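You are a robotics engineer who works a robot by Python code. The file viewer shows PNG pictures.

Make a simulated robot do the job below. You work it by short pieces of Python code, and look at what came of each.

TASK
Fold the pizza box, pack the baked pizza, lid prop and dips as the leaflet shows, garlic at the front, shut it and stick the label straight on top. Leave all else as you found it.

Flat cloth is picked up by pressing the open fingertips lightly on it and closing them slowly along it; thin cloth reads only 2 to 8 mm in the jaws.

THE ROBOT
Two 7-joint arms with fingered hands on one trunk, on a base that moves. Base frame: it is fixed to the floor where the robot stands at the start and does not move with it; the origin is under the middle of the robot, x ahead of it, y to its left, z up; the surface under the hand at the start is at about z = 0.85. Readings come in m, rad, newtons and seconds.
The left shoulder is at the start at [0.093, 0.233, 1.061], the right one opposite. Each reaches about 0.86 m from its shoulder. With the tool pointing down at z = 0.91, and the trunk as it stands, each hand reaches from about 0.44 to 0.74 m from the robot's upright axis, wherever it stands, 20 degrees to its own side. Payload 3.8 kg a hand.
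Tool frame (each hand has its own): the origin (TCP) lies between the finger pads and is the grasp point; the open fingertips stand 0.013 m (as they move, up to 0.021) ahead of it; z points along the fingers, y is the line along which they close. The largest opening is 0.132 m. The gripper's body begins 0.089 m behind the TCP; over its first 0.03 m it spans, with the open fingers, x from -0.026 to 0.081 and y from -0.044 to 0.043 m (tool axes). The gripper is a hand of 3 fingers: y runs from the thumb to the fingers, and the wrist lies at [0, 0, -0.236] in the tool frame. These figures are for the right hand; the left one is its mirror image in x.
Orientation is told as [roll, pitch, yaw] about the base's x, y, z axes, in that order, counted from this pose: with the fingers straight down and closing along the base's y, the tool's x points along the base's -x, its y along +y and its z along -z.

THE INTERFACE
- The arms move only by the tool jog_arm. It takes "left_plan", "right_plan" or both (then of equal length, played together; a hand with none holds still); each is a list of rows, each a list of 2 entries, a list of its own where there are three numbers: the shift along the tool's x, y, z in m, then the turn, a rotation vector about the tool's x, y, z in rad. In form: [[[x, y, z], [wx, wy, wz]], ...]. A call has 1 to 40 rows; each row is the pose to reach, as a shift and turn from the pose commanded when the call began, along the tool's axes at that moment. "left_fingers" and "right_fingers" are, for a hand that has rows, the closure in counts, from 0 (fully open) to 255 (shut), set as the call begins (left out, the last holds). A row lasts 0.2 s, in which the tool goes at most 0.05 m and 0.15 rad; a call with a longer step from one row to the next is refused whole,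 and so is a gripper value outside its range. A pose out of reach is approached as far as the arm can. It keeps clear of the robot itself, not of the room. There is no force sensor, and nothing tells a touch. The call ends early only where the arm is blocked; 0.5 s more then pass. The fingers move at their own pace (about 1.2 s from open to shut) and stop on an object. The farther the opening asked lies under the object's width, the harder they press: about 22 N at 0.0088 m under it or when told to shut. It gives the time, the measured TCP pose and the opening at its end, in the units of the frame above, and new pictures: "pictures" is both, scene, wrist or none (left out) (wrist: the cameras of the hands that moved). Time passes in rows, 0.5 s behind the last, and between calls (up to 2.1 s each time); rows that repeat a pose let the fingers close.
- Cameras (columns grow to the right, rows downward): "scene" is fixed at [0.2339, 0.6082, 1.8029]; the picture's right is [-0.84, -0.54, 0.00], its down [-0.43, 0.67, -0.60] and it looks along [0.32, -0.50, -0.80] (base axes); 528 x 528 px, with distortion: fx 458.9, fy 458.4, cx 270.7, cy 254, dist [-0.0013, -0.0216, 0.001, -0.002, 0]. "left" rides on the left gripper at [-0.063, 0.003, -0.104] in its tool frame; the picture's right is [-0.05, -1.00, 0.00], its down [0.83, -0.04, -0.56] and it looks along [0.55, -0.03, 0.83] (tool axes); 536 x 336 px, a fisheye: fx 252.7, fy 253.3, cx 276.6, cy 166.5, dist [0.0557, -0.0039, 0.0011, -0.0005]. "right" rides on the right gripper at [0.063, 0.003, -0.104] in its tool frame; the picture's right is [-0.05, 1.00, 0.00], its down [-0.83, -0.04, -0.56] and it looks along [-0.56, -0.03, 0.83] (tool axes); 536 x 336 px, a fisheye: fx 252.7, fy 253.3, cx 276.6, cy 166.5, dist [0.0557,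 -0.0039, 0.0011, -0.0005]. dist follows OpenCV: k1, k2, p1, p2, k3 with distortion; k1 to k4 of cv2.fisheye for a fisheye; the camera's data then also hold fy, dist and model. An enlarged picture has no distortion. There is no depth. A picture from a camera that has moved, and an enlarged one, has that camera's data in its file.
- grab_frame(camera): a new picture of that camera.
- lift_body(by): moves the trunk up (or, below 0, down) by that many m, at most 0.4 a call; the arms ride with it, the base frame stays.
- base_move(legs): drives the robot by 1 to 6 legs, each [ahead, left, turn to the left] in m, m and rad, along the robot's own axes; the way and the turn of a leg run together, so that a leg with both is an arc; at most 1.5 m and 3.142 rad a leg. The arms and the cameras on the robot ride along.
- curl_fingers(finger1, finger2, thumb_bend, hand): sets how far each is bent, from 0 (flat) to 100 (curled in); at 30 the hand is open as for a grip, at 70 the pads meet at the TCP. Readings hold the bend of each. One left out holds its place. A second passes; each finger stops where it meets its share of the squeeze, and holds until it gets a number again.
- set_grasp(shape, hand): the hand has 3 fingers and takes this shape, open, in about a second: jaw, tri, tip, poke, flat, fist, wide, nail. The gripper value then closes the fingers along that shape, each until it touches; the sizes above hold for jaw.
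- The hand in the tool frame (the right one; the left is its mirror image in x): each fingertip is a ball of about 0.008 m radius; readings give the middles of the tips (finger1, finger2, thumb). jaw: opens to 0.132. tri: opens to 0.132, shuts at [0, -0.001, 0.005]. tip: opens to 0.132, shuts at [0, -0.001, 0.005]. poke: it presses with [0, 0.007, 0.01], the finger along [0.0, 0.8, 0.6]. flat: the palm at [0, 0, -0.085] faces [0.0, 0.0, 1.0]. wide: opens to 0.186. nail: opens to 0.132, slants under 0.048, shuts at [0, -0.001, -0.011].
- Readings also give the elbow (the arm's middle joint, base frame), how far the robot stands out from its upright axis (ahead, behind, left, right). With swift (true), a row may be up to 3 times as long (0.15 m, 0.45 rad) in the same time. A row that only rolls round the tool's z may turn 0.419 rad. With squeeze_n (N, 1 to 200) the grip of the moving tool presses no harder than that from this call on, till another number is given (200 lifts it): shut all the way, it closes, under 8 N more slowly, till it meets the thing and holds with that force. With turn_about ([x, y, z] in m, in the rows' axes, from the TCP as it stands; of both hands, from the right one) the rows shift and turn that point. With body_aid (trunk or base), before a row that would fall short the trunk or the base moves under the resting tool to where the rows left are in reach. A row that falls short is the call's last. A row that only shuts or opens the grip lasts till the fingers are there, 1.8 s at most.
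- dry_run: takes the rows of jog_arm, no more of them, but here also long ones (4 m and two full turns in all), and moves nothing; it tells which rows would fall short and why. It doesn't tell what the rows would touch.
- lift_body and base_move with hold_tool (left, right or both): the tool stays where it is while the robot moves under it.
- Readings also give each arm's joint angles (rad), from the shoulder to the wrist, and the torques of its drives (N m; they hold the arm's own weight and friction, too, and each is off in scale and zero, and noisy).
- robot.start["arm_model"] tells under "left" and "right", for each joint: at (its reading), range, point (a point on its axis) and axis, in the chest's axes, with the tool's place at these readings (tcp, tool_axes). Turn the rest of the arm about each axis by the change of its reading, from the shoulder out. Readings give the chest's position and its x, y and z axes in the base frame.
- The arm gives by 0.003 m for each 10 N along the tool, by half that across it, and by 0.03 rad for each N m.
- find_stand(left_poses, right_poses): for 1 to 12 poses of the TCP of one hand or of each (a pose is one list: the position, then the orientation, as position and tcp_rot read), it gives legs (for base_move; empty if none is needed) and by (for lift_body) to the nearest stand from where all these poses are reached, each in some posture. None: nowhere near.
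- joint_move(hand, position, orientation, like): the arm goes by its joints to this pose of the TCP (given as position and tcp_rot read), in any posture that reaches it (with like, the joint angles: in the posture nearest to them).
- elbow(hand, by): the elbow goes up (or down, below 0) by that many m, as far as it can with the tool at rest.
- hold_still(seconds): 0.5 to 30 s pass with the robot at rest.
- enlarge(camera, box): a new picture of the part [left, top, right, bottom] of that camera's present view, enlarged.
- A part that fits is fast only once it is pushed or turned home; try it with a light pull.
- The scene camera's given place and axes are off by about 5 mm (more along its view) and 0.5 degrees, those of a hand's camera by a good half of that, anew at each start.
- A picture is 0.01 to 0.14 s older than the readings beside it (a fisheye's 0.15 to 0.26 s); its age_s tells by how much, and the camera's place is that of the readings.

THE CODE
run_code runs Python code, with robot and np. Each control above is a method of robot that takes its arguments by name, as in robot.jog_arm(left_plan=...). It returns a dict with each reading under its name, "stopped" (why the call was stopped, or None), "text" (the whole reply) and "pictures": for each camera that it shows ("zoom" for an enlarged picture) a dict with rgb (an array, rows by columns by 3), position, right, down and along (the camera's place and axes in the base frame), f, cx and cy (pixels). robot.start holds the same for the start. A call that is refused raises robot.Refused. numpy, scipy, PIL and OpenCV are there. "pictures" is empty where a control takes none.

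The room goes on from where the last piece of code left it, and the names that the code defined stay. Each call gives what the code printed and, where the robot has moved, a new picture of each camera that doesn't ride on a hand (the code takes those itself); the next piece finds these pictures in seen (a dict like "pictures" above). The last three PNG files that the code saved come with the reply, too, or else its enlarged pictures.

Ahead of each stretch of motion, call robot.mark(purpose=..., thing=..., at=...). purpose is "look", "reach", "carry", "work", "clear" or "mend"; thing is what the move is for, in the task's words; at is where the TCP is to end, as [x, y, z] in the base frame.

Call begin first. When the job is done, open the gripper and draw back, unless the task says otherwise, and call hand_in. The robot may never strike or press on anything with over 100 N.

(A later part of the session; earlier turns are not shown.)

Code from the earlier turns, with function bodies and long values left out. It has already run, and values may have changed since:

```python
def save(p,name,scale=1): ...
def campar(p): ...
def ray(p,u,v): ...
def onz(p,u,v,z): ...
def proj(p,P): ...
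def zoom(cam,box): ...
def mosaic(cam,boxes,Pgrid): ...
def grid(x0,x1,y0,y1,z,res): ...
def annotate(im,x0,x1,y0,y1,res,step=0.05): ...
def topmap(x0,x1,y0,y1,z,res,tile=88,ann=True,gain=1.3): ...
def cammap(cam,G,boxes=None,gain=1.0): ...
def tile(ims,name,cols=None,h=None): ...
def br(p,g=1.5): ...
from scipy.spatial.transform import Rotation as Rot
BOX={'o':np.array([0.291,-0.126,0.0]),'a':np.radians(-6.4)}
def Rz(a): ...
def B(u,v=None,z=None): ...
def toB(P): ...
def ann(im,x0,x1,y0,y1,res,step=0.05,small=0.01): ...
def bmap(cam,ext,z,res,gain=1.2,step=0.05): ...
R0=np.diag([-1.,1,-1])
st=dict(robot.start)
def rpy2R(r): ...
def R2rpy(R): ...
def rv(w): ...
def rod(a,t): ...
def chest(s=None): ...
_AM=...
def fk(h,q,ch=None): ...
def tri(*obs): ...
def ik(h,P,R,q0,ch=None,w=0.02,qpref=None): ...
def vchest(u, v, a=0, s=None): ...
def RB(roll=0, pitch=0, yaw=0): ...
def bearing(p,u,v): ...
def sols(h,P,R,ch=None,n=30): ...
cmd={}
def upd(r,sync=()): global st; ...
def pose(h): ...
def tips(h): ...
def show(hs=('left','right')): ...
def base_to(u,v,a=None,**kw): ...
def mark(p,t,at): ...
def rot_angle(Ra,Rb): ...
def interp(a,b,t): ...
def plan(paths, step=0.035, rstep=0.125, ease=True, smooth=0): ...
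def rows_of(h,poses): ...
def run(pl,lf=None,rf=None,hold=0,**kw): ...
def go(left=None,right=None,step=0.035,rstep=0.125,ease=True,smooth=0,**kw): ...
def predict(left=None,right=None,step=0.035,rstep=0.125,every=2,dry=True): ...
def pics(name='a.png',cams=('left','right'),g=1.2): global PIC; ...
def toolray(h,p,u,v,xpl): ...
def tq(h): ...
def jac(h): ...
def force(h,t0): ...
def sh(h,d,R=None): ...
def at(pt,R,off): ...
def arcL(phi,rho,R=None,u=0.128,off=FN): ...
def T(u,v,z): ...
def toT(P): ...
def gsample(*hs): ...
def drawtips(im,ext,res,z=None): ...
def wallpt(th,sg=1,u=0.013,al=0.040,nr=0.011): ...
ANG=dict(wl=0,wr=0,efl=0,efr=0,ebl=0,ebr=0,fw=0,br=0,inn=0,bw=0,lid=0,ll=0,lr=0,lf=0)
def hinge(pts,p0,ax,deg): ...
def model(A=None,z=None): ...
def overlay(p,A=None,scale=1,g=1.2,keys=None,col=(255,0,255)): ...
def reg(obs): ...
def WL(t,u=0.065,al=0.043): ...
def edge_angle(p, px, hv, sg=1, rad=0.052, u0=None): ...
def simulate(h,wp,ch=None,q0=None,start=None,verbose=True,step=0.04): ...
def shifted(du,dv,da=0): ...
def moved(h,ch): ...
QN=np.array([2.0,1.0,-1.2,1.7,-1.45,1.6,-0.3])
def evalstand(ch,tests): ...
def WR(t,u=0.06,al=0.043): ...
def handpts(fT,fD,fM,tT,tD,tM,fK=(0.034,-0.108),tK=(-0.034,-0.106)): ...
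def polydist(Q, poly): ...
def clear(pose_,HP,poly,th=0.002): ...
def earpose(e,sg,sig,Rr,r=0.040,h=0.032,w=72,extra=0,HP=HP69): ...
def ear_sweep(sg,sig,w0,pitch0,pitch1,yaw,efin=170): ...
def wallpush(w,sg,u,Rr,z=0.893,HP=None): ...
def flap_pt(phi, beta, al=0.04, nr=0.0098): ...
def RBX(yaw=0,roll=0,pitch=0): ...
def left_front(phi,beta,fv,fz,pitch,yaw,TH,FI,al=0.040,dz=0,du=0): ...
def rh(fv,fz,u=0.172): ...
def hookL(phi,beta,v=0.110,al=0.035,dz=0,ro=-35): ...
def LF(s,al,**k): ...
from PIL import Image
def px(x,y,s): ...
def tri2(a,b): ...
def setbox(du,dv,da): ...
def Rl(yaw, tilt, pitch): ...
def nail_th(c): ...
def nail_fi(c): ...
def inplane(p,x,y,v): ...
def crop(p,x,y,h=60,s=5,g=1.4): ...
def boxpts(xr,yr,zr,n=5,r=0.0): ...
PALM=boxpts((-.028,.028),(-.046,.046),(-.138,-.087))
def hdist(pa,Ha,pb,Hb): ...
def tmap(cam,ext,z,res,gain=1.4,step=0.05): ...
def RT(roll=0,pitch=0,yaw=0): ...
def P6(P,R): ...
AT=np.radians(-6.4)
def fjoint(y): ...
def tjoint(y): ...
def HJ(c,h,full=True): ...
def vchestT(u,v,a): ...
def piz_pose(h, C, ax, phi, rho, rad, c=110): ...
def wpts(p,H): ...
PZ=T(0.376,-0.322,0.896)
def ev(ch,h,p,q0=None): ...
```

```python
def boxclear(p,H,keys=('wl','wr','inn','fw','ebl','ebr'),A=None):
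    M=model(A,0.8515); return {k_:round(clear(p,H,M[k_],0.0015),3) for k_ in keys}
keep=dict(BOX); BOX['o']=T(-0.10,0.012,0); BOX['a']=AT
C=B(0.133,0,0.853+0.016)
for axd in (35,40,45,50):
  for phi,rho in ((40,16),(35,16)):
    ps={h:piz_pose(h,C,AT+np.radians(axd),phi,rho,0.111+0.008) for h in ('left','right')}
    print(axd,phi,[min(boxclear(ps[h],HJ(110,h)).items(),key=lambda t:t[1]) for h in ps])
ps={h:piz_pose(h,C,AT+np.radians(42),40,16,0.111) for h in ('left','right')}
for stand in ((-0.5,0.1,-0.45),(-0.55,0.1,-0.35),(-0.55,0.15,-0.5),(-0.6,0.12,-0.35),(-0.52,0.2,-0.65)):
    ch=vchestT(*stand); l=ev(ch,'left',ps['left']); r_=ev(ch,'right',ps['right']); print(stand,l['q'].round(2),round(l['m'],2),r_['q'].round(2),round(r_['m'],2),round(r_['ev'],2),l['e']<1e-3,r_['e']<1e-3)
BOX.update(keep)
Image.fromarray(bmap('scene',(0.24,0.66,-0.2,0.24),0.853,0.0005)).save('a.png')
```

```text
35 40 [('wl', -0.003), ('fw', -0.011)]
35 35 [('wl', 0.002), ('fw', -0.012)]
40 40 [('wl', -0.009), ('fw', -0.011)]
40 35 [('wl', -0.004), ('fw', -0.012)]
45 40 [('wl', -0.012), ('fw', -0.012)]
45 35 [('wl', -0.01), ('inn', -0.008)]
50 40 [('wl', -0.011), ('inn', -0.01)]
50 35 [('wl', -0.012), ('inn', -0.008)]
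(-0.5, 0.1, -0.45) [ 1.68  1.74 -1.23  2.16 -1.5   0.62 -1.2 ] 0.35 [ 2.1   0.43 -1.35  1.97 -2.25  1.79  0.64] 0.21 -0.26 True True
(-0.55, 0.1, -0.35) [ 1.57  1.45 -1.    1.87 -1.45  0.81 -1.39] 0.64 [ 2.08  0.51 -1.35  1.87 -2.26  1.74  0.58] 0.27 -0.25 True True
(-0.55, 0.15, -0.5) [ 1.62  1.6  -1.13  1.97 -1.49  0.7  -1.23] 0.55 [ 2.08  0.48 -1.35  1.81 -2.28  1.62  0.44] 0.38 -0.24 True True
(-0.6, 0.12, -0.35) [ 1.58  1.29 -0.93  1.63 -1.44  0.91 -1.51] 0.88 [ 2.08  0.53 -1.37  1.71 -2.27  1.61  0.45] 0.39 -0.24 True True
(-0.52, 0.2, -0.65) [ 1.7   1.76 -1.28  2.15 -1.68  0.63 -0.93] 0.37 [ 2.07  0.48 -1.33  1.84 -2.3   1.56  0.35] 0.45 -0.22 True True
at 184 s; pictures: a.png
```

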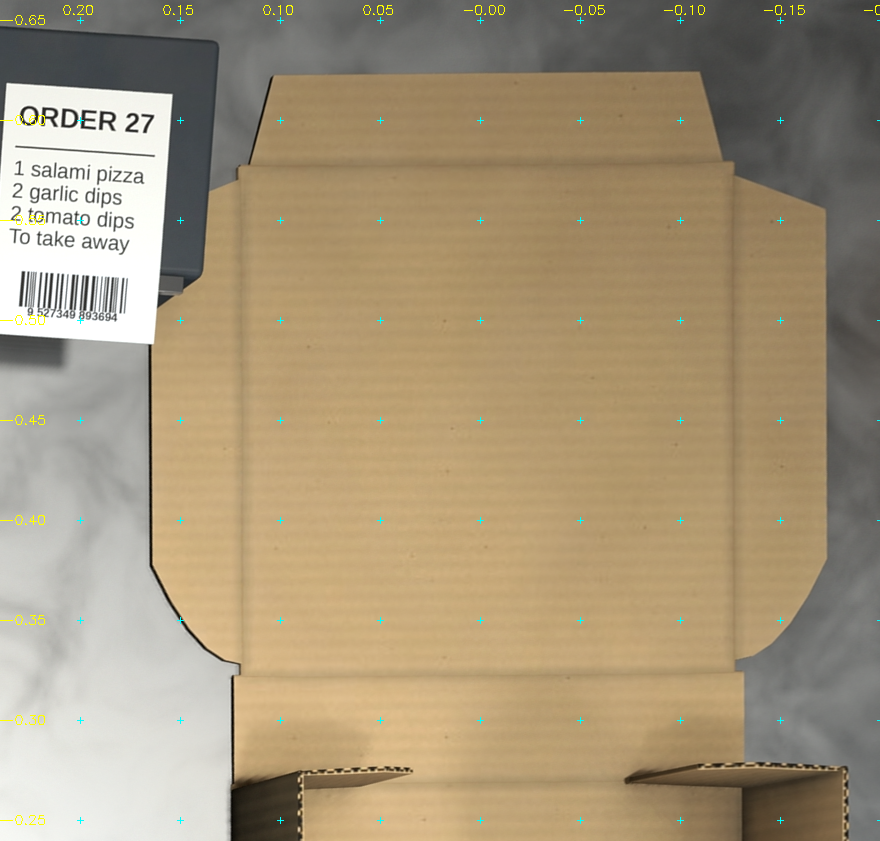

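```python
def mclr(p,H,**k): return min(boxclear(p,H,**k).values())
keep=dict(BOX); BOX['o']=T(-0.10,0.012,0); BOX['a']=AT
for h in ('left','right'):
  for c,rho in ((110,11),(95,10)):
    H=HJ(c,h,False)
    for phi in (20,25,30,35,40):
        print(h,c,rho,phi,[mclr(piz_pose(h,B(0.133,0,0.853+0.008+0.012*np.sin(np.radians(phi))),AT+np.radians(a),phi,rho,0.113,c),H) for a in (30,35,40,45,50,55)])
BOX.update(keep)
print('pick')
for axd,pl_,pr_ in ((35,35,25),(30,35,25),(35,38,28),(30,32,22),(25,35,25)):
    ps={'left':piz_pose('left',PZ,AT+np.radians(axd),pl_,11,0.111),'right':piz_pose('right',PZ,AT+np.radians(axd),pr_,11,0.111)}
    H=HJ(110,'right'); wall=(toT(wpts(ps['right'],H))[:,1]-H[:,3]).min()+0.432; o=[]
    for u in (-0.33,-0.31):
      for v in (0.03,0.07,0.11):
        for a in (-0.55,-0.65,-0.75):
            ch=vchestT(u,v,a); l=ev(ch,'left',ps['left']); r_=ev(ch,'right',ps['right'])
            if l['e']<0.001 and r_['e']<0.001 and l['q'][3]>0.5 and r_['q'][3]>0.5 and r_['ev']>-0.35: o.append((u,v,a,round(float(l['q'][3]),2),round(float(r_['q'][3]),2),round(float(r_['ev']),2)))
    print(axd,pl_,pr_,'wall %.3f'%wall,hdist(ps['left'],HJ(110,'left'),ps['right'],H)[0],o)
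```

```text
left 110 11 20 [0.012, 0.017, 0.011, 0.005, -0.001, -0.005]
left 110 11 25 [0.013, 0.015, 0.008, 0.002, -0.004, -0.008]
left 110 11 30 [0.015, 0.011, 0.005, -0.001, -0.007, -0.011]
left 110 11 35 [0.013, 0.007, 0.001, -0.004, -0.009, -0.012]
left 110 11 40 [0.008, 0.003, -0.003, -0.008, -0.011, -0.011]
left 95 10 20 [0.014, 0.019, 0.013, 0.007, 0.001, -0.003]
left 95 10 25 [0.015, 0.017, 0.01, 0.003, -0.002, -0.006]
left 95 10 30 [0.016, 0.013, 0.007, 0.001, -0.005, -0.009]
left 95 10 35 [0.015, 0.008, 0.003, -0.002, -0.007, -0.011]
left 95 10 40 [0.01, 0.005, -0.001, -0.006, -0.009, -0.012]
right 110 11 20 [-0.009, -0.01, -0.006, -0.0, 0.006, 0.014]
right 110 11 25 [-0.009, -0.011, -0.009, -0.003, 0.003, 0.01]
right 110 11 30 [-0.01, -0.009, -0.011, -0.006, -0.0, 0.006]
right 110 11 35 [-0.012, -0.009, -0.009, -0.008, -0.004, 0.002]
right 110 11 40 [-0.011, -0.011, -0.009, -0.011, -0.008, -0.002]
right 95 10 20 [-0.009, -0.008, -0.004, 0.001, 0.008, 0.015]
right 95 10 25 [-0.009, -0.011, -0.007, -0.002, 0.005, 0.012]
right 95 10 30 [-0.008, -0.011, -0.01, -0.004, 0.002, 0.007]
right 95 10 35 [-0.01, -0.008, -0.01, -0.006, -0.002, 0.003]
right 95 10 40 [-0.011, -0.01, -0.008, -0.01, -0.007, -0.001]
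pick
35 35 25 wall 0.021 0.0148 [(-0.33, 0.03, -0.55, 0.63, 0.69, -0.34), (-0.31, 0.03, -0.65, 1.03, 0.61, -0.32), (-0.31, 0.07, -0.55, 0.53, 0.83, -0.34)]
30 35 25 wall 0.027 0.0148 [(-0.31, 0.03, -0.65, 0.91, 0.6, -0.31)]
35 38 28 wall 0.026 0.0148 [(-0.33, 0.03, -0.55, 0.76, 0.78, -0.35), (-0.31, 0.03, -0.65, 1.11, 0.72, -0.33), (-0.31, 0.07, -0.55, 0.69, 0.92, -0.35), (-0.31, 0.07, -0.65, 0.93, 0.64, -0.3)]
30 32 22 wall 0.022 0.0148 []
25 35 25 wall 0.034 0.0148 [(-0.31, 0.03, -0.65, 0.77, 0.57, -0.3)]
at 184 s; pictures: none, as the robot has not moved
```

```python
setbox(0.004,-0.003,0.008)
STP=(-0.32,0.04,-0.58)
def body_xf(stT):
    # map a world pose planned for stand stT (table frame) onto the present stand
    x,y,hd=st['robot x, y, heading']; Rn=Rz(hd-(AT+stT[2])); o=T(stT[0],stT[1],0)
    return lambda p:(Rn@(p[0]-o)+np.array([x,y,0]),Rn@p[1])
PRE=T(0.376-0.055,-0.322+0.055,0.896+0.085)
pre={'left':piz_pose('left',PRE,AT+np.radians(35),36,11,0.125),'right':piz_pose('right',PRE,AT+np.radians(35),26,11,0.125)}
chP=vchestT(*STP)
for h in pre: e=ev(chP,h,pre[h]); print(h,e['q'].round(2),round(e['ev'],3),e['e'])
X=body_xf(STP); car={h:X(pre[h]) for h in pre}
for h in car: print(h,toB(car[h][0]).round(3),toT(car[h][0]).round(3))
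# push
FIc=(0,-0.009,-0.008); f0=toT(cmd['left'][0]+cmd['left'][1]@np.array(FIc)); print('fingers T',f0)
Rpush=Rz(AT-BOX['a'])@cmd['left'][1]
fT=T(-0.10-0.0095,0.012+0.045,0.878)
Lp=(fT-Rpush@np.array(FIc),Rpush)
Lup=(Lp[0]+np.array([-0.006,0,0.06]),Rpush)
Rup=sh('right',(0.035,-0.005,0.055)); Rmid=sh('right',(0.14,-0.06,0.12),RB(yaw=178,pitch=5))
pL1=plan({'left':[Lp]},step=0.02)['left']
pR1=plan({'right':[Rup,Rmid]},step=0.035,smooth=0.7)['right']
pL1=[cmd['left']]*2+pL1; n=max(len(pL1),len(pR1)); pL1+= [pL1[-1]]*(n-len(pL1)); pR1+=[pR1[-1]]*(n-len(pR1))
HL=np.vstack([handpts((-0.009,-0.008),(0.010,-0.021),(0.028,-0.047),*tjoint(0.055)),PALM]); 
print([hdist(a,HL,b,HJ(90,'right'))[0] for a,b in zip(pL1,pR1)])
qL=simulate('left',[Lp,Lup,car['left']]); qR=simulate('right',[Rup,Rmid,car['right']])
keepc=dict(cmd); cmd['left']=Lp; cmd['right']=Rmid
pl2=plan({'left':[Lup,car['left']],'right':[interp(Rmid,car['right'],0.15),car['right']]},rstep=0.14,smooth=0.8); cmd.update(keepc)
print(len(pl2['left']),[hdist(a,HJ(90,'left'),b,HJ(110,'right'))[0] for a,b in zip(pl2['left'],pl2['right'])])
```

```text
box T [-0.1888 -0.0043  0.    ] angle rel table 0.074
left [ 1.96  1.09 -1.02  1.25 -1.51  1.21 -1.4 ] 0.178 4.209025828920314e-06
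right [ 2.29  0.6  -1.29  1.21 -1.79  1.5  -0.12] -0.38 2.7430553371386446e-06
left [0.304 0.231 0.992] [0.098 0.248 0.992]
right [0.226 0.088 0.993] [0.03  0.1   0.993]
fingers T [-0.20321604  0.04081148  0.87787684]
[np.float64(0.0272), np.float64(0.0253), np.float64(0.0282), np.float64(0.0312), np.float64(0.0413), np.float64(0.0575), np.float64(0.0595), np.float64(0.0527)]
   0 [ 2.52  0.63 -1.86  1.78 -1.56  1.13  1.71] elbT [-0.24  0.33  1.21] wrT [-0.2   0.06  1.09] e 0.0 0.0
   1 [ 2.61  0.68 -1.79  1.76 -1.44  1.22  1.63] elbT [-0.26  0.34  1.23] wrT [-0.21  0.06  1.15] e 0.0 0.0
   2 [ 2.26  1.16 -1.57  1.26 -1.17  0.97 -1.46] elbT [-0.26  0.5   1.16] wrT [-0.01  0.35  1.18] e 0.0 0.0
left min vT 0.042 err 0.0 margin 0.36 elb zmin 1.16
   0 [ 2.17  0.67 -1.36  1.13 -1.1   1.91 -0.82] elbT [-0.24 -0.17  1.11] wrT [-0.03  0.04  1.14] e 0.0 0.0
   1 [ 2.31  0.67 -1.4   0.82 -1.3   1.84 -0.98] elbT [-0.25 -0.16  1.16] wrT [ 0.   -0.01  1.22] e 0.0 0.0
   2 [ 2.37  0.62 -1.46  1.21 -1.66  1.4  -0.11] elbT [-0.25 -0.14  1.17] wrT [-0.08  0.1   1.2 ] e 0.0 0.0
right min vT -0.186 err 0.0 margin 0.1 elb zmin 1.1
18 [np.float64(0.0497), np.float64(0.0471), np.float64(0.0425), np.float64(0.0341), np.float64(0.0259), np.float64(0.0188), np.float64(0.0124), np.float64(0.0067), np.float64(0.0018), np.float64(-0.0017), np.float64(-0.0034), np.float64(-0.0028), np.float64(-0.0007), np.float64(0.0046), np.float64(0.0125), np.float64(0.0222), np.float64(0.0333), np.float64(0.0394)]
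at 184 s; pictures: none, as the robot has not moved
```

```python
PRE=T(0.376-0.018,-0.322+0.045,0.896+0.085)
pre={'left':piz_pose('left',PRE,AT+np.radians(35),36,11,0.125),'right':piz_pose('right',PRE,AT+np.radians(35),26,11,0.125)}
for h in pre: e=ev(chP,h,pre[h]); print(h,e['q'].round(2),round(e['ev'],3),e['e'])
car={h:X(pre[h]) for h in pre}
Rmid=sh('right',(0.13,-0.10,0.12),RB(yaw=178,pitch=2))
pR1=plan({'right':[Rup,Rmid]},step=0.035,smooth=0.7)['right']; pL1=[cmd['left']]*2+plan({'left':[Lp]},step=0.02)['left']
n=max(len(pL1),len(pR1)); pL1+= [pL1[-1]]*(n-len(pL1)); pR1+=[pR1[-1]]*(n-len(pR1))
keepc=dict(cmd); cmd['left']=Lp; cmd['right']=Rmid
Lm=(interp(Lup,car['left'],0.7)[0],interp(Lup,car['left'],0.55)[1]); Rm=(interp(Rmid,car['right'],0.25)[0],interp(Rmid,car['right'],0.55)[1])
pl2=plan({'left':[Lup,Lm,car['left']],'right':[interp(Rmid,Rm,0.1),Rm,car['right']]},rstep=0.14,smooth=0.8); cmd.update(keepc)
d=[hdist(a,HJ(90,'left'),b,HJ(110,'right'))[0] for a,b in zip(pl2['left'],pl2['right'])]; print(len(d),min(d))
if min(d)>0.012:
    mark('carry','pizza box, back onto the table',Lp[0])
    r=run({'left':pL1,'right':pR1})
    mark('reach','pizza',car['left'][0])
    r=run({h:v[:3] for h,v in pl2.items()})
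    r=run({h:v[3:] for h,v in pl2.items()},lf=110,rf=110)
    show(); pics('a.png')
```

```text
left [ 2.    0.99 -1.03  0.99 -1.48  1.22 -1.57] 0.144 7.319047514160626e-06
right [ 2.31  0.49 -1.33  0.93 -1.76  1.44 -0.27] -0.346 5.856060078254592e-06
18 0.0394
left tcp [0.3435 0.2381 0.9938] err mm [1.5 0.4 1.8] rot [-0.001 -0.003 -0.001] w 0.0742 elb [-0.02  0.48  1.14] q [ 2.22  1.04 -1.5   0.99 -1.14  1.05 -1.63]
   tips [[0.3798, 0.2664, 0.9908], [0.363, 0.2764, 0.9758], [0.3182, 0.1985, 0.998]] tool [[-0.0124, 0.0442, 0.0045], [0.0122, 0.0447, 0.005], [-0.0005, -0.047, 0.0041]] bend [48.0, 47.0, 47.0]
right tcp [0.2633 0.0951 0.9931] err mm [-0.6  0.  -0.1] rot [-0.004  0.001  0.003] w 0.0741 elb [-0.07 -0.09  1.17] q [ 2.4   0.5  -1.51  0.93 -1.6   1.36 -0.26]
   tips [[0.2568, 0.0486, 0.9863], [0.2377, 0.0591, 0.9758], [0.2839, 0.137, 0.9978]] tool [[0.0122, 0.0455, 0.0051], [-0.012, 0.0456, 0.005], [-0.0002, -0.0468, 0.0035]] bend [47.0, 48.0, 47.0]
at 191 s; pictures: scene, a.png
```

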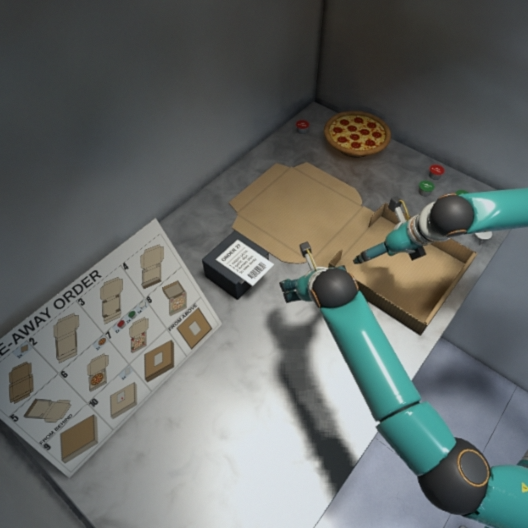

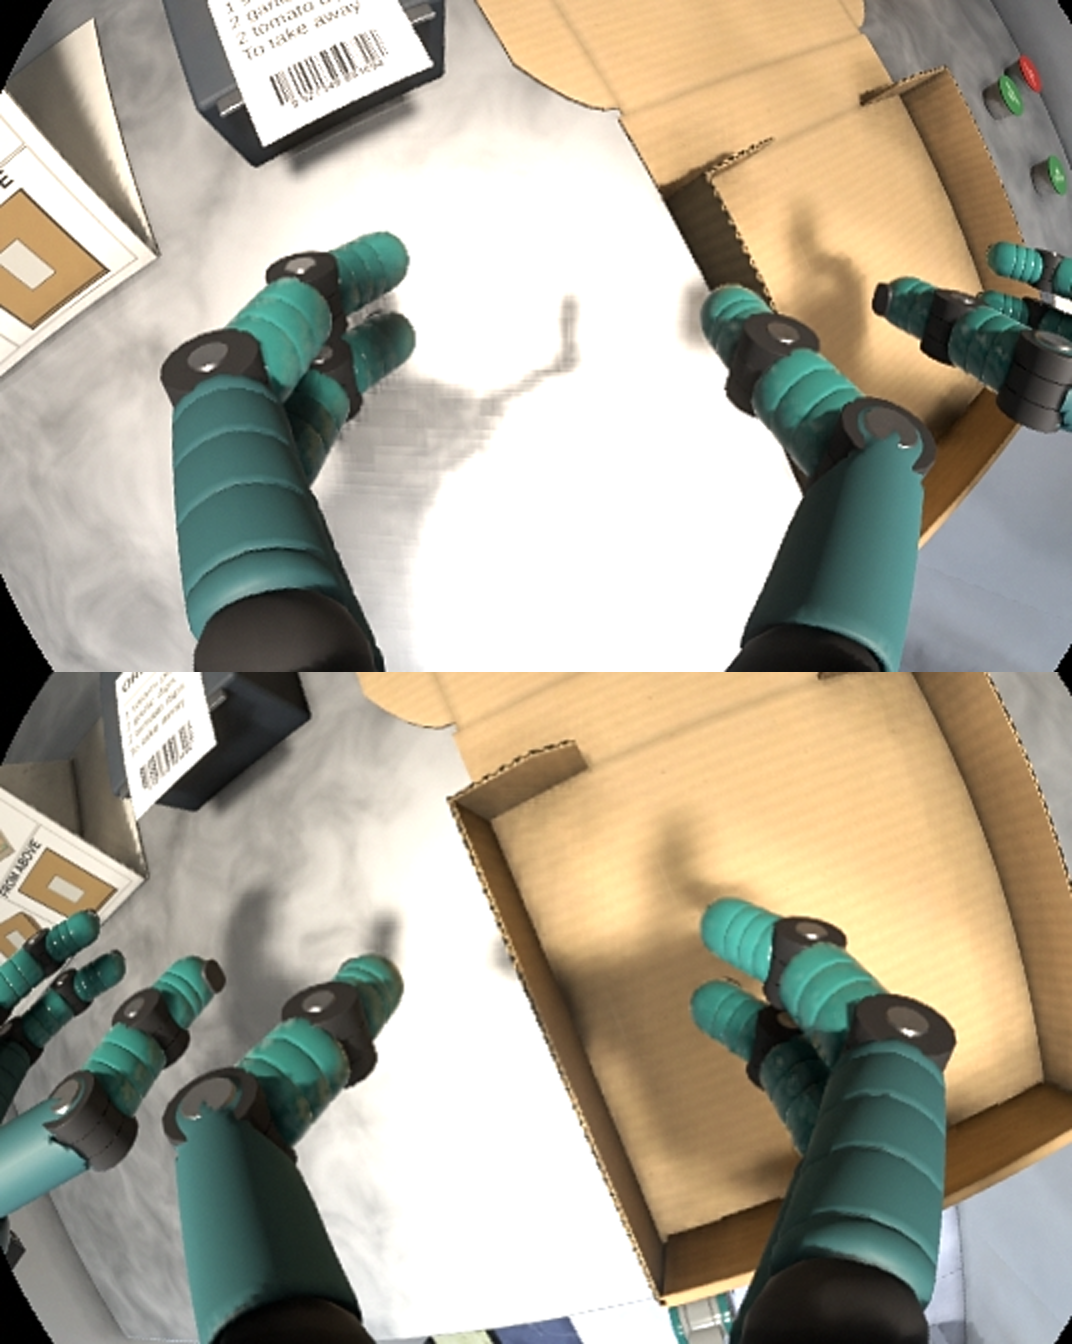

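```python
S=robot.grab_frame(camera='scene')['pictures']['scene']
Image.fromarray(tmap('scene',(-0.16,0.56,-0.28,0.36),0.853,0.0007,1.2)).save('a.png')
ZL=zoom('left',[70,0,240,100]); ZR=zoom('right',[40,0,170,90])
c=proj(S,T(0.32,0.27,0.92))[0]; ZS=zoom('scene',[c[0]-45,c[1]-45,c[0]+45,c[1]+45])
tile([br(ZL,1.0),br(ZR,1.0),br(ZS,1.0)],'b.png',h=536)
```

```text
at 191 s; pictures: a.png, b.png
```

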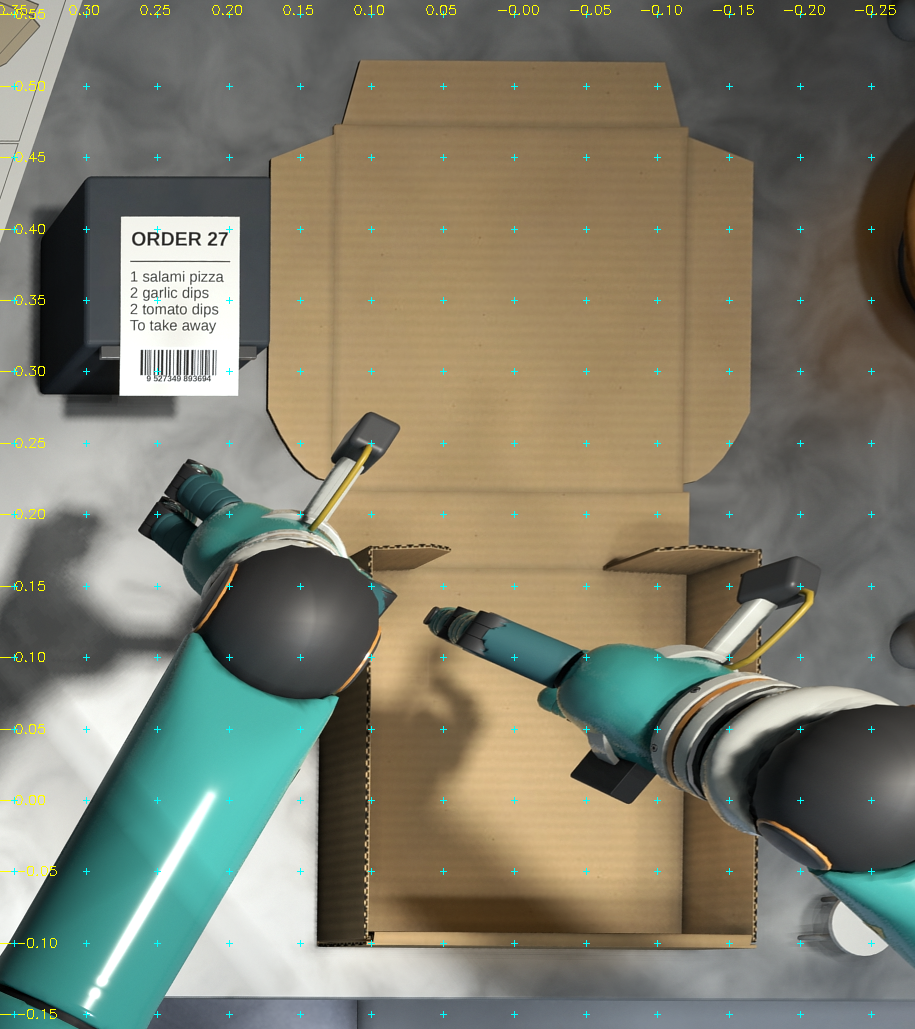

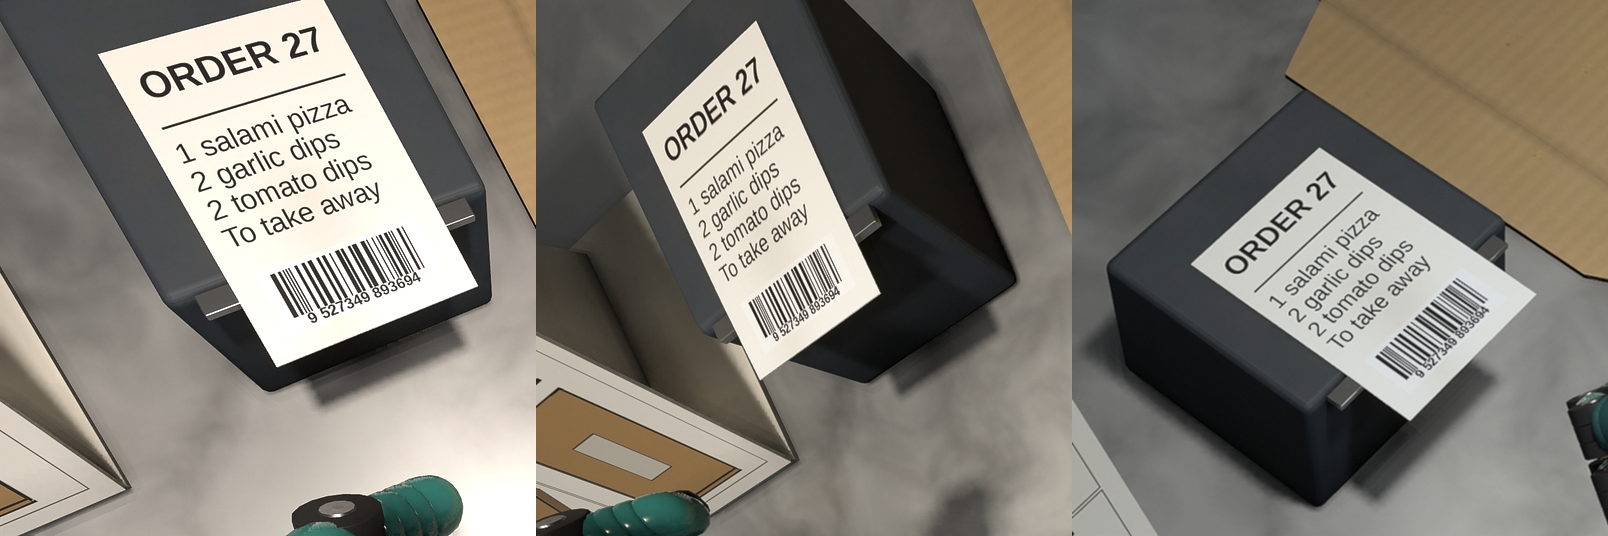

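```python
BOX['o']=T(-0.1025,0.0105,0); BOX['a']=AT-0.009
LB={}
for nm,o in (('fl',[(ZL,98,53),(ZR,106,132),(ZS,119,264)]),('fr',[(ZR,220,21),(ZS,247,148)]),('nr',[(ZL,478,287),(ZR,344,293),(ZS,464,294)]),('nl',[(ZL,277,367),(ZR,225,380),(ZS,339,421)])):
    Xp,e=tri(*o); LB[nm]=Xp; print(nm,toT(Xp).round(4),np.round(e,4), toT(tri(*o[:2])[0]).round(4))
for nm,o in (('peel L',[(ZL,205,320),(ZS,267,411)]),('peel R',[(ZL,474,217),(ZR,346,225),(ZS,436,250)])):
    Xp,e=tri(*o); print(nm,toT(Xp).round(4),np.round(e,4))
P,R=pose('right')
for z in (1.04,1.06,1.08,1.10):
    o=np.array(S['position']); g=T(0.56-775*0.0007,0.36-605*0.0007,0.853); q=o+(g-o)*(o[2]-z)/(o[2]-0.853); print(z,(R.T@(q-P)).round(3))
def base_toT(u,v,a,**kw):
    b=toB(T(u,v,0)); r=base_to(b[0],b[1],AT+a-BOX['a'],**kw); x,y,hd=st['robot x, y, heading']; print('baseT',toT([x,y,0]).round(3),round(hd-AT,3)); return r
x,y,hd=st['robot x, y, heading']; print(toT([x,y,0]),hd-AT)
# where the hands and the right elbow pass on the arc
d=Rz(-hd)@(T(STP[0],STP[1],0)-np.array([x,y,0])); th=AT+STP[2]-hd; dd=((th/2)/np.sin(th/2))*(Rz(-th/2)@d)
pos=np.array([x,y,0.]); 
for i in range(1,101):
    pos=pos+Rz(hd+th*(i-.5)/100)@dd/100
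    if i%25==0: print(toT(pos).round(3)[:2],[toT(pos+Rz(th*i/100)@(np.array(st[k_])-np.array([x,y,0]))).round(3).tolist() for k_ in ('left_position','right_position','right_elbow')])
```

```text
fl [0.3598 0.3135 0.9293] [0.0011 0.0026 0.0023] [0.3556 0.3122 0.9311]
fr [0.3589 0.2382 0.9306] [0.0026 0.0026] [0.3589 0.2382 0.9306]
nr [0.2446 0.238  0.9299] [0.001  0.0009 0.0015] [0.2451 0.2388 0.9283]
nl [0.2456 0.3132 0.9284] [0.0009 0.0012 0.0003] [0.2458 0.3135 0.928 ]
peel L [0.2714 0.326  0.926 ] [0.0001 0.0001]
peel R [0.2688 0.2264 0.9272] [0.001  0.0011 0.001 ]
1.04 [-0.038  0.036 -0.079]
1.06 [-0.038  0.019 -0.098]
1.08 [-0.038  0.001 -0.118]
1.1 [-0.038 -0.016 -0.137]
[-0.63850678  0.11866587  0.        ] -0.05929892787236292
[-0.556  0.115] [[0.231, 0.153, 0.994], [0.142, 0.015, 0.993], [-0.202, -0.149, 1.166]]
[-0.474  0.1  ] [[0.31, 0.036, 0.994], [0.205, -0.09, 0.993], [-0.158, -0.208, 1.166]]
[-0.395  0.075] [[0.374, -0.09, 0.994], [0.254, -0.201, 0.993], [-0.121, -0.271, 1.166]]
[-0.32  0.04] [[0.422, -0.224, 0.994], [0.287, -0.318, 0.993], [-0.094, -0.339, 1.166]]
at 191 s; pictures: none, as the robot has not moved
```

```python
mark('reach','pizza',pre['right'][0])
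r=base_toT(-0.325,0.05,-0.58)
print(r['text'][:200]); 
for h in ('left','right'): print(h,toT(pose(h)[0]).round(3),toT(st[h+'_elbow']).round(3))
pics('a.png',g=1.5)
```

```text
base [-0.233  0.039  0.   ] -0.571
baseT [-0.335  0.051  0.   ] -0.58
time: 193.6
left_position: [0.6738, -0.3835, 0.9943]
left_tcp_rot: [-0.19, -0.63, -1.075]
left_gripper_width: 0.0742
left_shape: nail
left_bend: [48.0, 47.0, 47.0]
left_fingertips: [[-0.0124, 0.0442, 
left [ 0.409 -0.213  0.994] [0.185 0.161 1.145]
right [ 0.276 -0.306  0.992] [-0.107 -0.331  1.166]
at 194 s; pictures: scene, a.png
```

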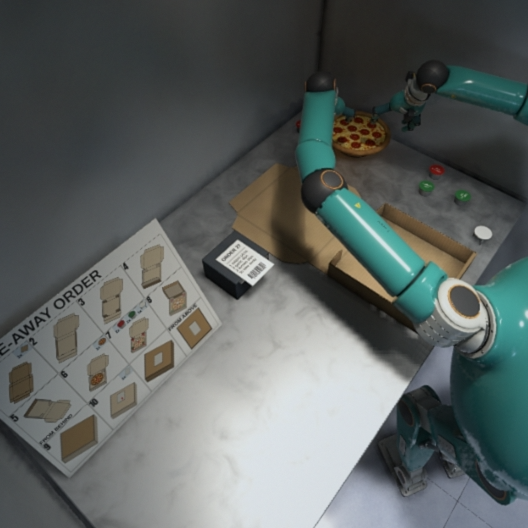

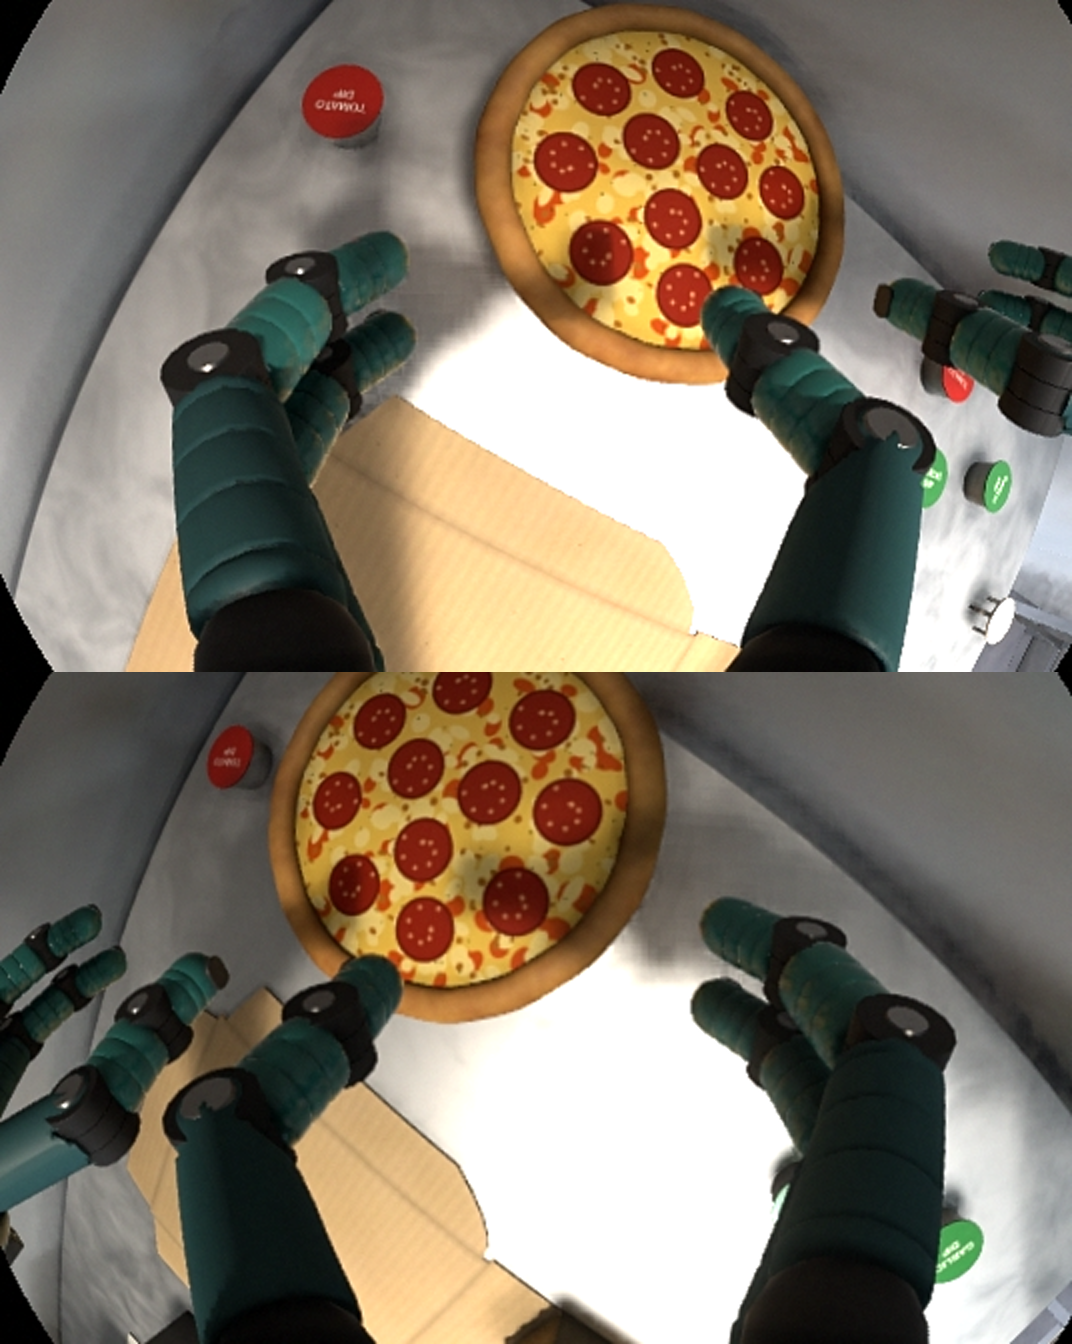

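```python
Lp_={'B':(601,89),'C':(748,116),'D':(651,141),'E':(566,162),'F':(722,171),'G':(782,192),'H':(672,218),'I':(601,252),'J':(759,266),'K':(684,295)}
Rp_={'B':(380,49),'C':(542,47),'D':(416,96),'E':(337,128),'F':(489,120),'G':(568,139),'H':(423,178),'I':(354,213),'J':(516,229),'K':(425,256)}
h2=lambda p:(p[0]/2-.25,p[1]/2-.25)
for k_ in Lp_:
    Xp,e=tri((PIC['left'],*h2(Lp_[k_])),(PIC['right'],*h2(Rp_[k_]))); print(k_,toT(Xp).round(4),round(e[0],4))
Xp,e=tri((PIC['left'],*h2((343,101))),(PIC['right'],*h2((231,85)))); print('dip',toT(Xp).round(4),e); DIPF=Xp
ims=[tmap(c,(0.24,0.60,-0.46,-0.19),0.897,0.0004,1.5) for c in ('left','right')]
tile(ims,'a.png')
c=proj(S,T(0.376,-0.25,0.88))[0]; Z=zoom('scene',[c[0]-22,c[1]-22,c[0]+22,c[1]+22]); Image.fromarray(br(Z,2.2)).save('b.png')
```

```text
B [ 0.4338 -0.3365  0.8946] 0.0014
C [ 0.3614 -0.3776  0.8942] 0.0019
D [ 0.3994 -0.3268  0.8951] 0.0015
E [ 0.4283 -0.2917  0.8957] 0.0014
F [ 0.3606 -0.3366  0.8952] 0.0014
G [ 0.3254 -0.3497  0.895 ] 0.0014
H [ 0.3716 -0.2977  0.8952] 0.001
I [ 0.393  -0.2635  0.8957] 0.0011
J [ 0.3201 -0.3046  0.8955] 0.0014
K [ 0.3486 -0.2689  0.895 ] 0.0014
dip [ 0.5437 -0.2689  0.8717] [0.0010248133986483843, 0.0010248133986484906]
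at 194 s; pictures: a.png, b.png
```

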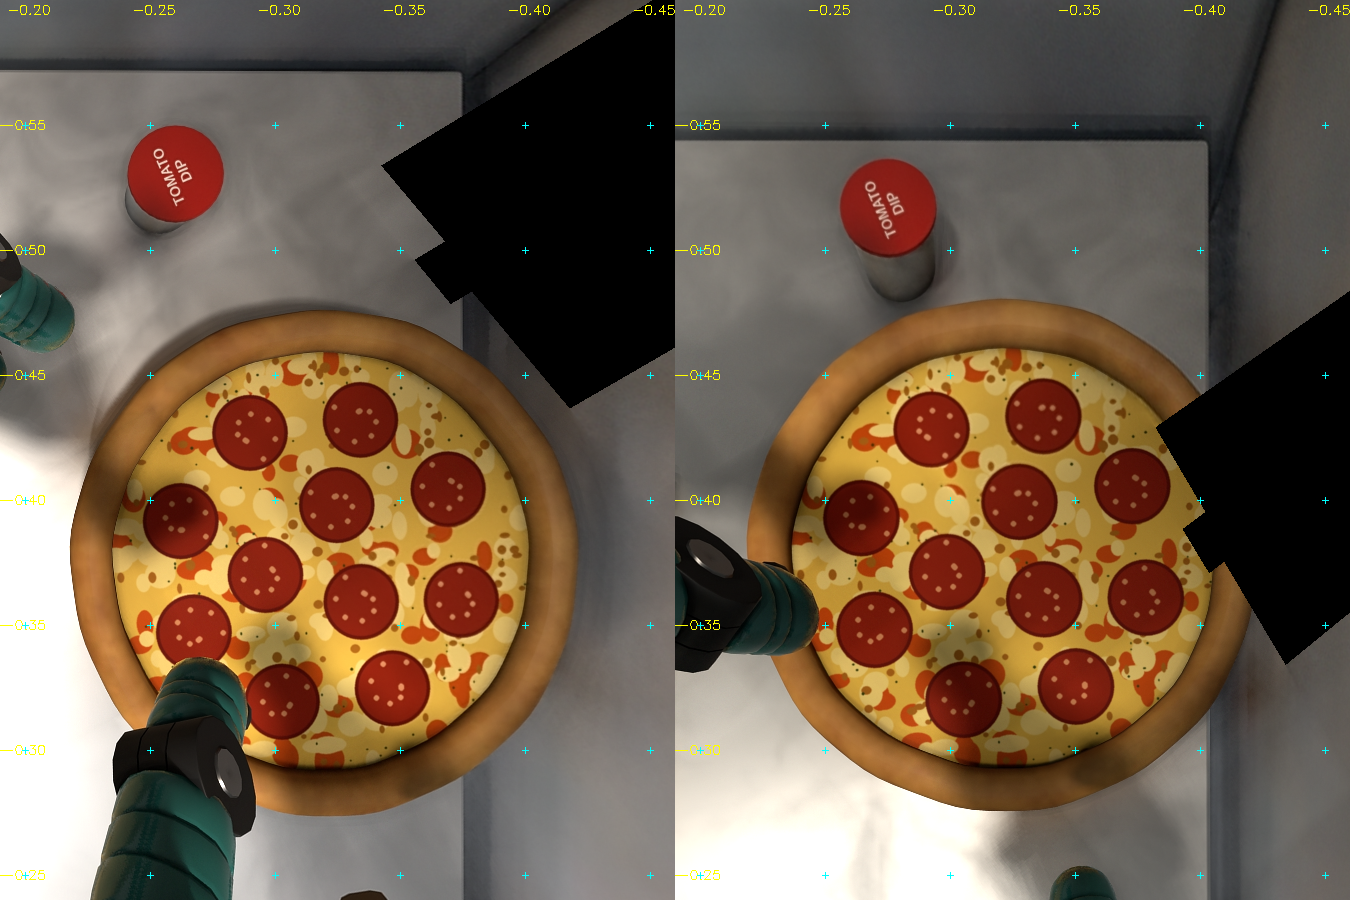

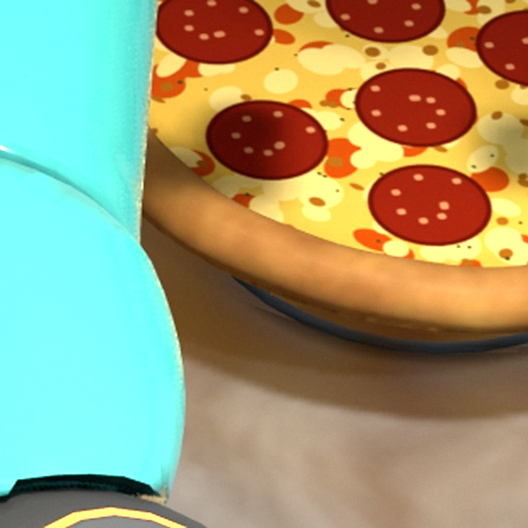

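```python
for a_,b_,m in (((398,396),(268,317),(0.548,-0.167)),((660,542),(458,493),(0.373,-0.167)),((694,632),(494,588),(0.318,-0.126))):
    Xp,e=tri((PIC['left'],*h2(a_)),(PIC['right'],*h2(b_))); print(toB(Xp).round(4),np.round(e,4),m,toB(onz(PIC['left'],*h2(a_),0.853)).round(4),toB(onz(PIC['right'],*h2(b_),0.853)).round(4))
# same slices in the scene close-up
for k_,ps_ in (('I',(267,140)),('K',(429,205)),('H',(415,107))):
    o=[(PIC['left'],*h2(Lp_[k_])),(PIC['right'],*h2(Rp_[k_])),(Z,*ps_)]
    print(k_,toT(tri(o[0],o[2])[0]).round(4),toT(tri(o[1],o[2])[0]).round(4),[toT(onz(Z,*ps_,z)).round(4)[:2].tolist() for z in (0.895,0.900)])
for p in ((330,335),(400,352),(236,280)): print([toT(onz(Z,*p,z)).round(4)[:2].tolist() for z in (0.85,0.86)])
Za=zoom('left',[225,70,305,150]); Zb=zoom('right',[120,40,200,120]); Zc=zoom('left',[135,15,210,90])
tile([br(Za,1.5),br(Zb,1.6),br(Zc,1.6)],'a.png')
```

```text
[ 0.5432 -0.1625  0.8507] [0.0007 0.0007] (0.548, -0.167) [ 0.5426 -0.1623  0.853 ] [ 0.5421 -0.1645  0.853 ]
[ 0.3743 -0.1617  0.849 ] [0.0002 0.0002] (0.373, -0.167) [ 0.3767 -0.1624  0.853 ] [ 0.3741 -0.1642  0.853 ]
[ 0.3171 -0.1196  0.8473] [0.0003 0.0003] (0.318, -0.126) [ 0.3213 -0.1211  0.853 ] [ 0.3184 -0.1246  0.853 ]
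I [ 0.3917 -0.2611  0.9066] [ 0.3905 -0.2664  0.9036] [[0.3972, -0.2767], [0.3942, -0.2712]]
K [ 0.3481 -0.2677  0.9037] [ 0.3466 -0.2721  0.9034] [[0.3515, -0.2815], [0.3488, -0.276]]
H [ 0.3707 -0.2957  0.9047] [ 0.3685 -0.2997  0.9049] [[0.3751, -0.3114], [0.3723, -0.3057]]
[[0.3677, -0.272], [0.3624, -0.2616]]
[[0.3502, -0.278], [0.345, -0.2675]]
[[0.3986, -0.2744], [0.3929, -0.2639]]
at 194 s; pictures: a.png
```

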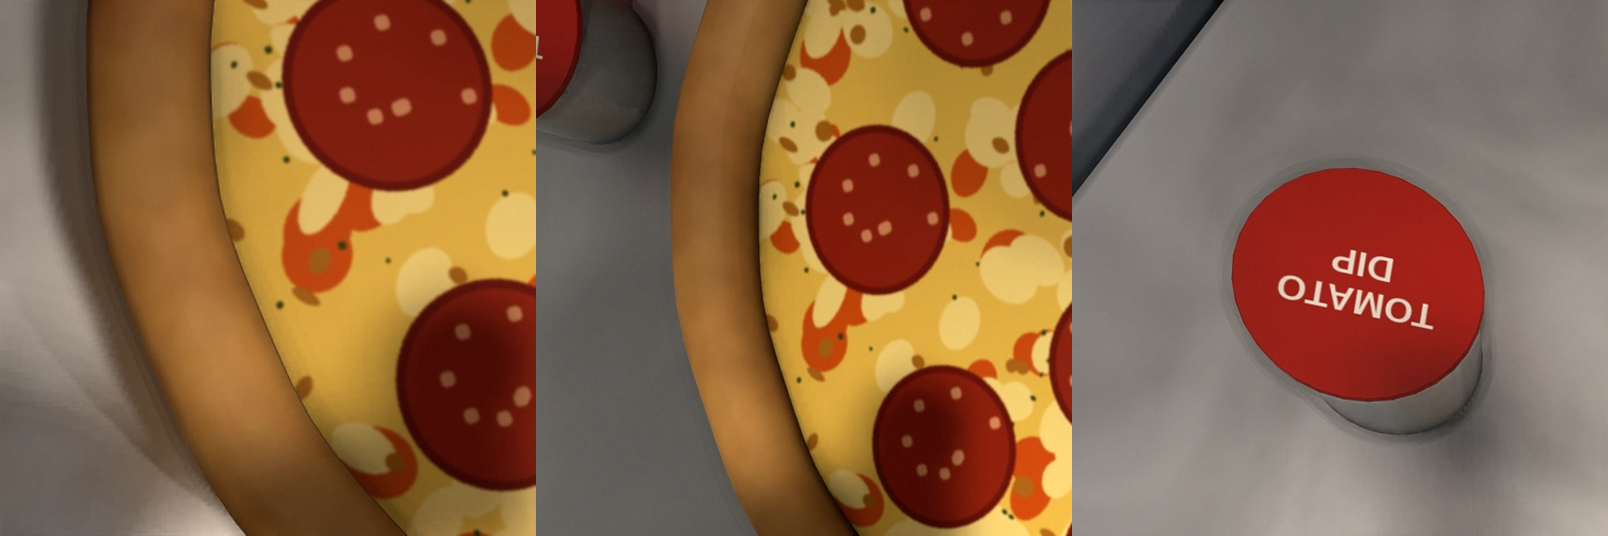

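```python
PZ=T(0.376,-0.320,0.8955); AXP=AT+np.radians(35); PH={'left':37,'right':27}
def pair(C,rad,ax=None,dph=0): return {h:piz_pose(h,C,AXP if ax is None else ax,PH[h]+dph,11,rad) for h in PH}
g0=pair(PZ+np.array([0,0,0.03])+Rz(AT)@np.array([-0.004,0.008,0]),0.123); g1=pair(PZ,0.121)
for h in g1: simulate(h,[g0[h],g1[h]])
H=HJ(110,'right'); print('wall',(toT(wpts(g1['right'],H))[:,1]-H[:,3]).min()+0.432)
HLf=HJ(110,'left'); print('dip',(np.linalg.norm(wpts(g1['left'],HLf)-T(0.547,-0.269,0.87),axis=1)-HLf[:,3]).min()-0.025)
pl=plan({h:[g0[h],g1[h]] for h in g1},step=[0.03,0.015],smooth=0.6)
r=robot.dry_run(left_plan=rows_of('left',pl['left']),right_plan=rows_of('right',pl['right'])); print(r['text'][:500])
```

```text
0 [ 2.12  0.82 -1.48  0.68 -1.11  0.99 -1.77] elbT [0.18 0.1  1.1 ] wrT [ 0.39 -0.12  1.12] e 0.0 0.0
   1 [ 2.08  0.77 -1.47  0.61 -1.1   0.96 -1.81] elbT [0.18 0.08 1.09] wrT [ 0.39 -0.13  1.09] e 0.0 0.0
left min vT -0.129 err 0.0 margin 0.58 elb zmin 1.09
   0 [ 2.29  0.43 -1.53  0.74 -1.64  1.24 -0.4 ] elbT [-0.09 -0.32  1.13] wrT [ 0.21 -0.29  1.14] e 0.0 0.0
   1 [ 2.24  0.41 -1.55  0.7  -1.65  1.19 -0.41] elbT [-0.09 -0.32  1.11] wrT [ 0.21 -0.3   1.11] e 0.0 0.0
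right min vT -0.33 err 0.0 margin 0.63 elb zmin 1.11
wall 0.02050853010165682
dip 0.04176043005792859
every row is in reach
left fingertips at the last pose, as now bent (base frame): [[0.739, -0.436, 0.901], [0.73, -0.419, 0.887], [0.65, -0.461, 0.909]]
right fingertips at the last pose, as now bent (base frame): [[0.527, -0.552, 0.902], [0.517, -0.533, 0.891], [0.597, -0.492, 0.913]]
at 194 s; pictures: scene
```

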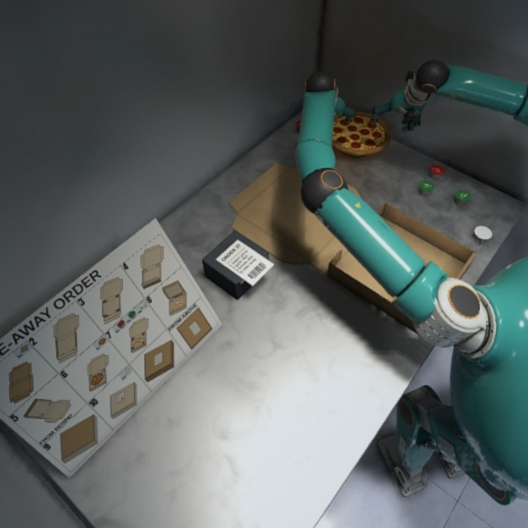

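```python
RH={'left':14.5,'right':13}
def pair(C,rad,ax=None,dph=0): return {h:piz_pose(h,C,AXP if ax is None else ax,PH[h]+dph,RH[h],rad) for h in PH}
g0=pair(PZ+np.array([0,0,0.03])+Rz(AT)@np.array([-0.004,0.008,0]),0.122); g1=pair(PZ,0.119)
print('wall',(toT(wpts(g1['right'],H))[:,1]-H[:,3]).min()+0.432); simulate('left',[g0['left'],g1['left']])
mark('reach','pizza',g1['right'][0])
r=go(left=[g0['left'],g1['left']],right=[g0['right'],g1['right']],step=[0.03,0.015],smooth=0.6)
TZ={h:tq(h) for h in ('left','right')}
for h in g1: print(h,toT(B(tips(h))).round(4).tolist())
pics('a.png',g=1.5)
```

```text
wall 0.019736225665409723
   0 [ 2.1   0.8  -1.43  0.59 -1.05  1.05 -1.87] elbT [0.18 0.09 1.1 ] wrT [ 0.4  -0.11  1.12] e 0.0 0.0
   1 [ 2.06  0.74 -1.42  0.52 -1.04  1.02 -1.91] elbT [0.18 0.07 1.08] wrT [ 0.4  -0.12  1.09] e 0.0 0.0
left min vT -0.122 err 0.0 margin 0.49 elb zmin 1.08
left [[0.476, -0.2598, 0.9032], [0.4651, -0.2438, 0.888], [0.3904, -0.2913, 0.9148]]
right [[0.2841, -0.398, 0.9005], [0.2715, -0.3803, 0.8896], [0.3452, -0.3292, 0.9149]]
at 196 s; pictures: scene, a.png
```

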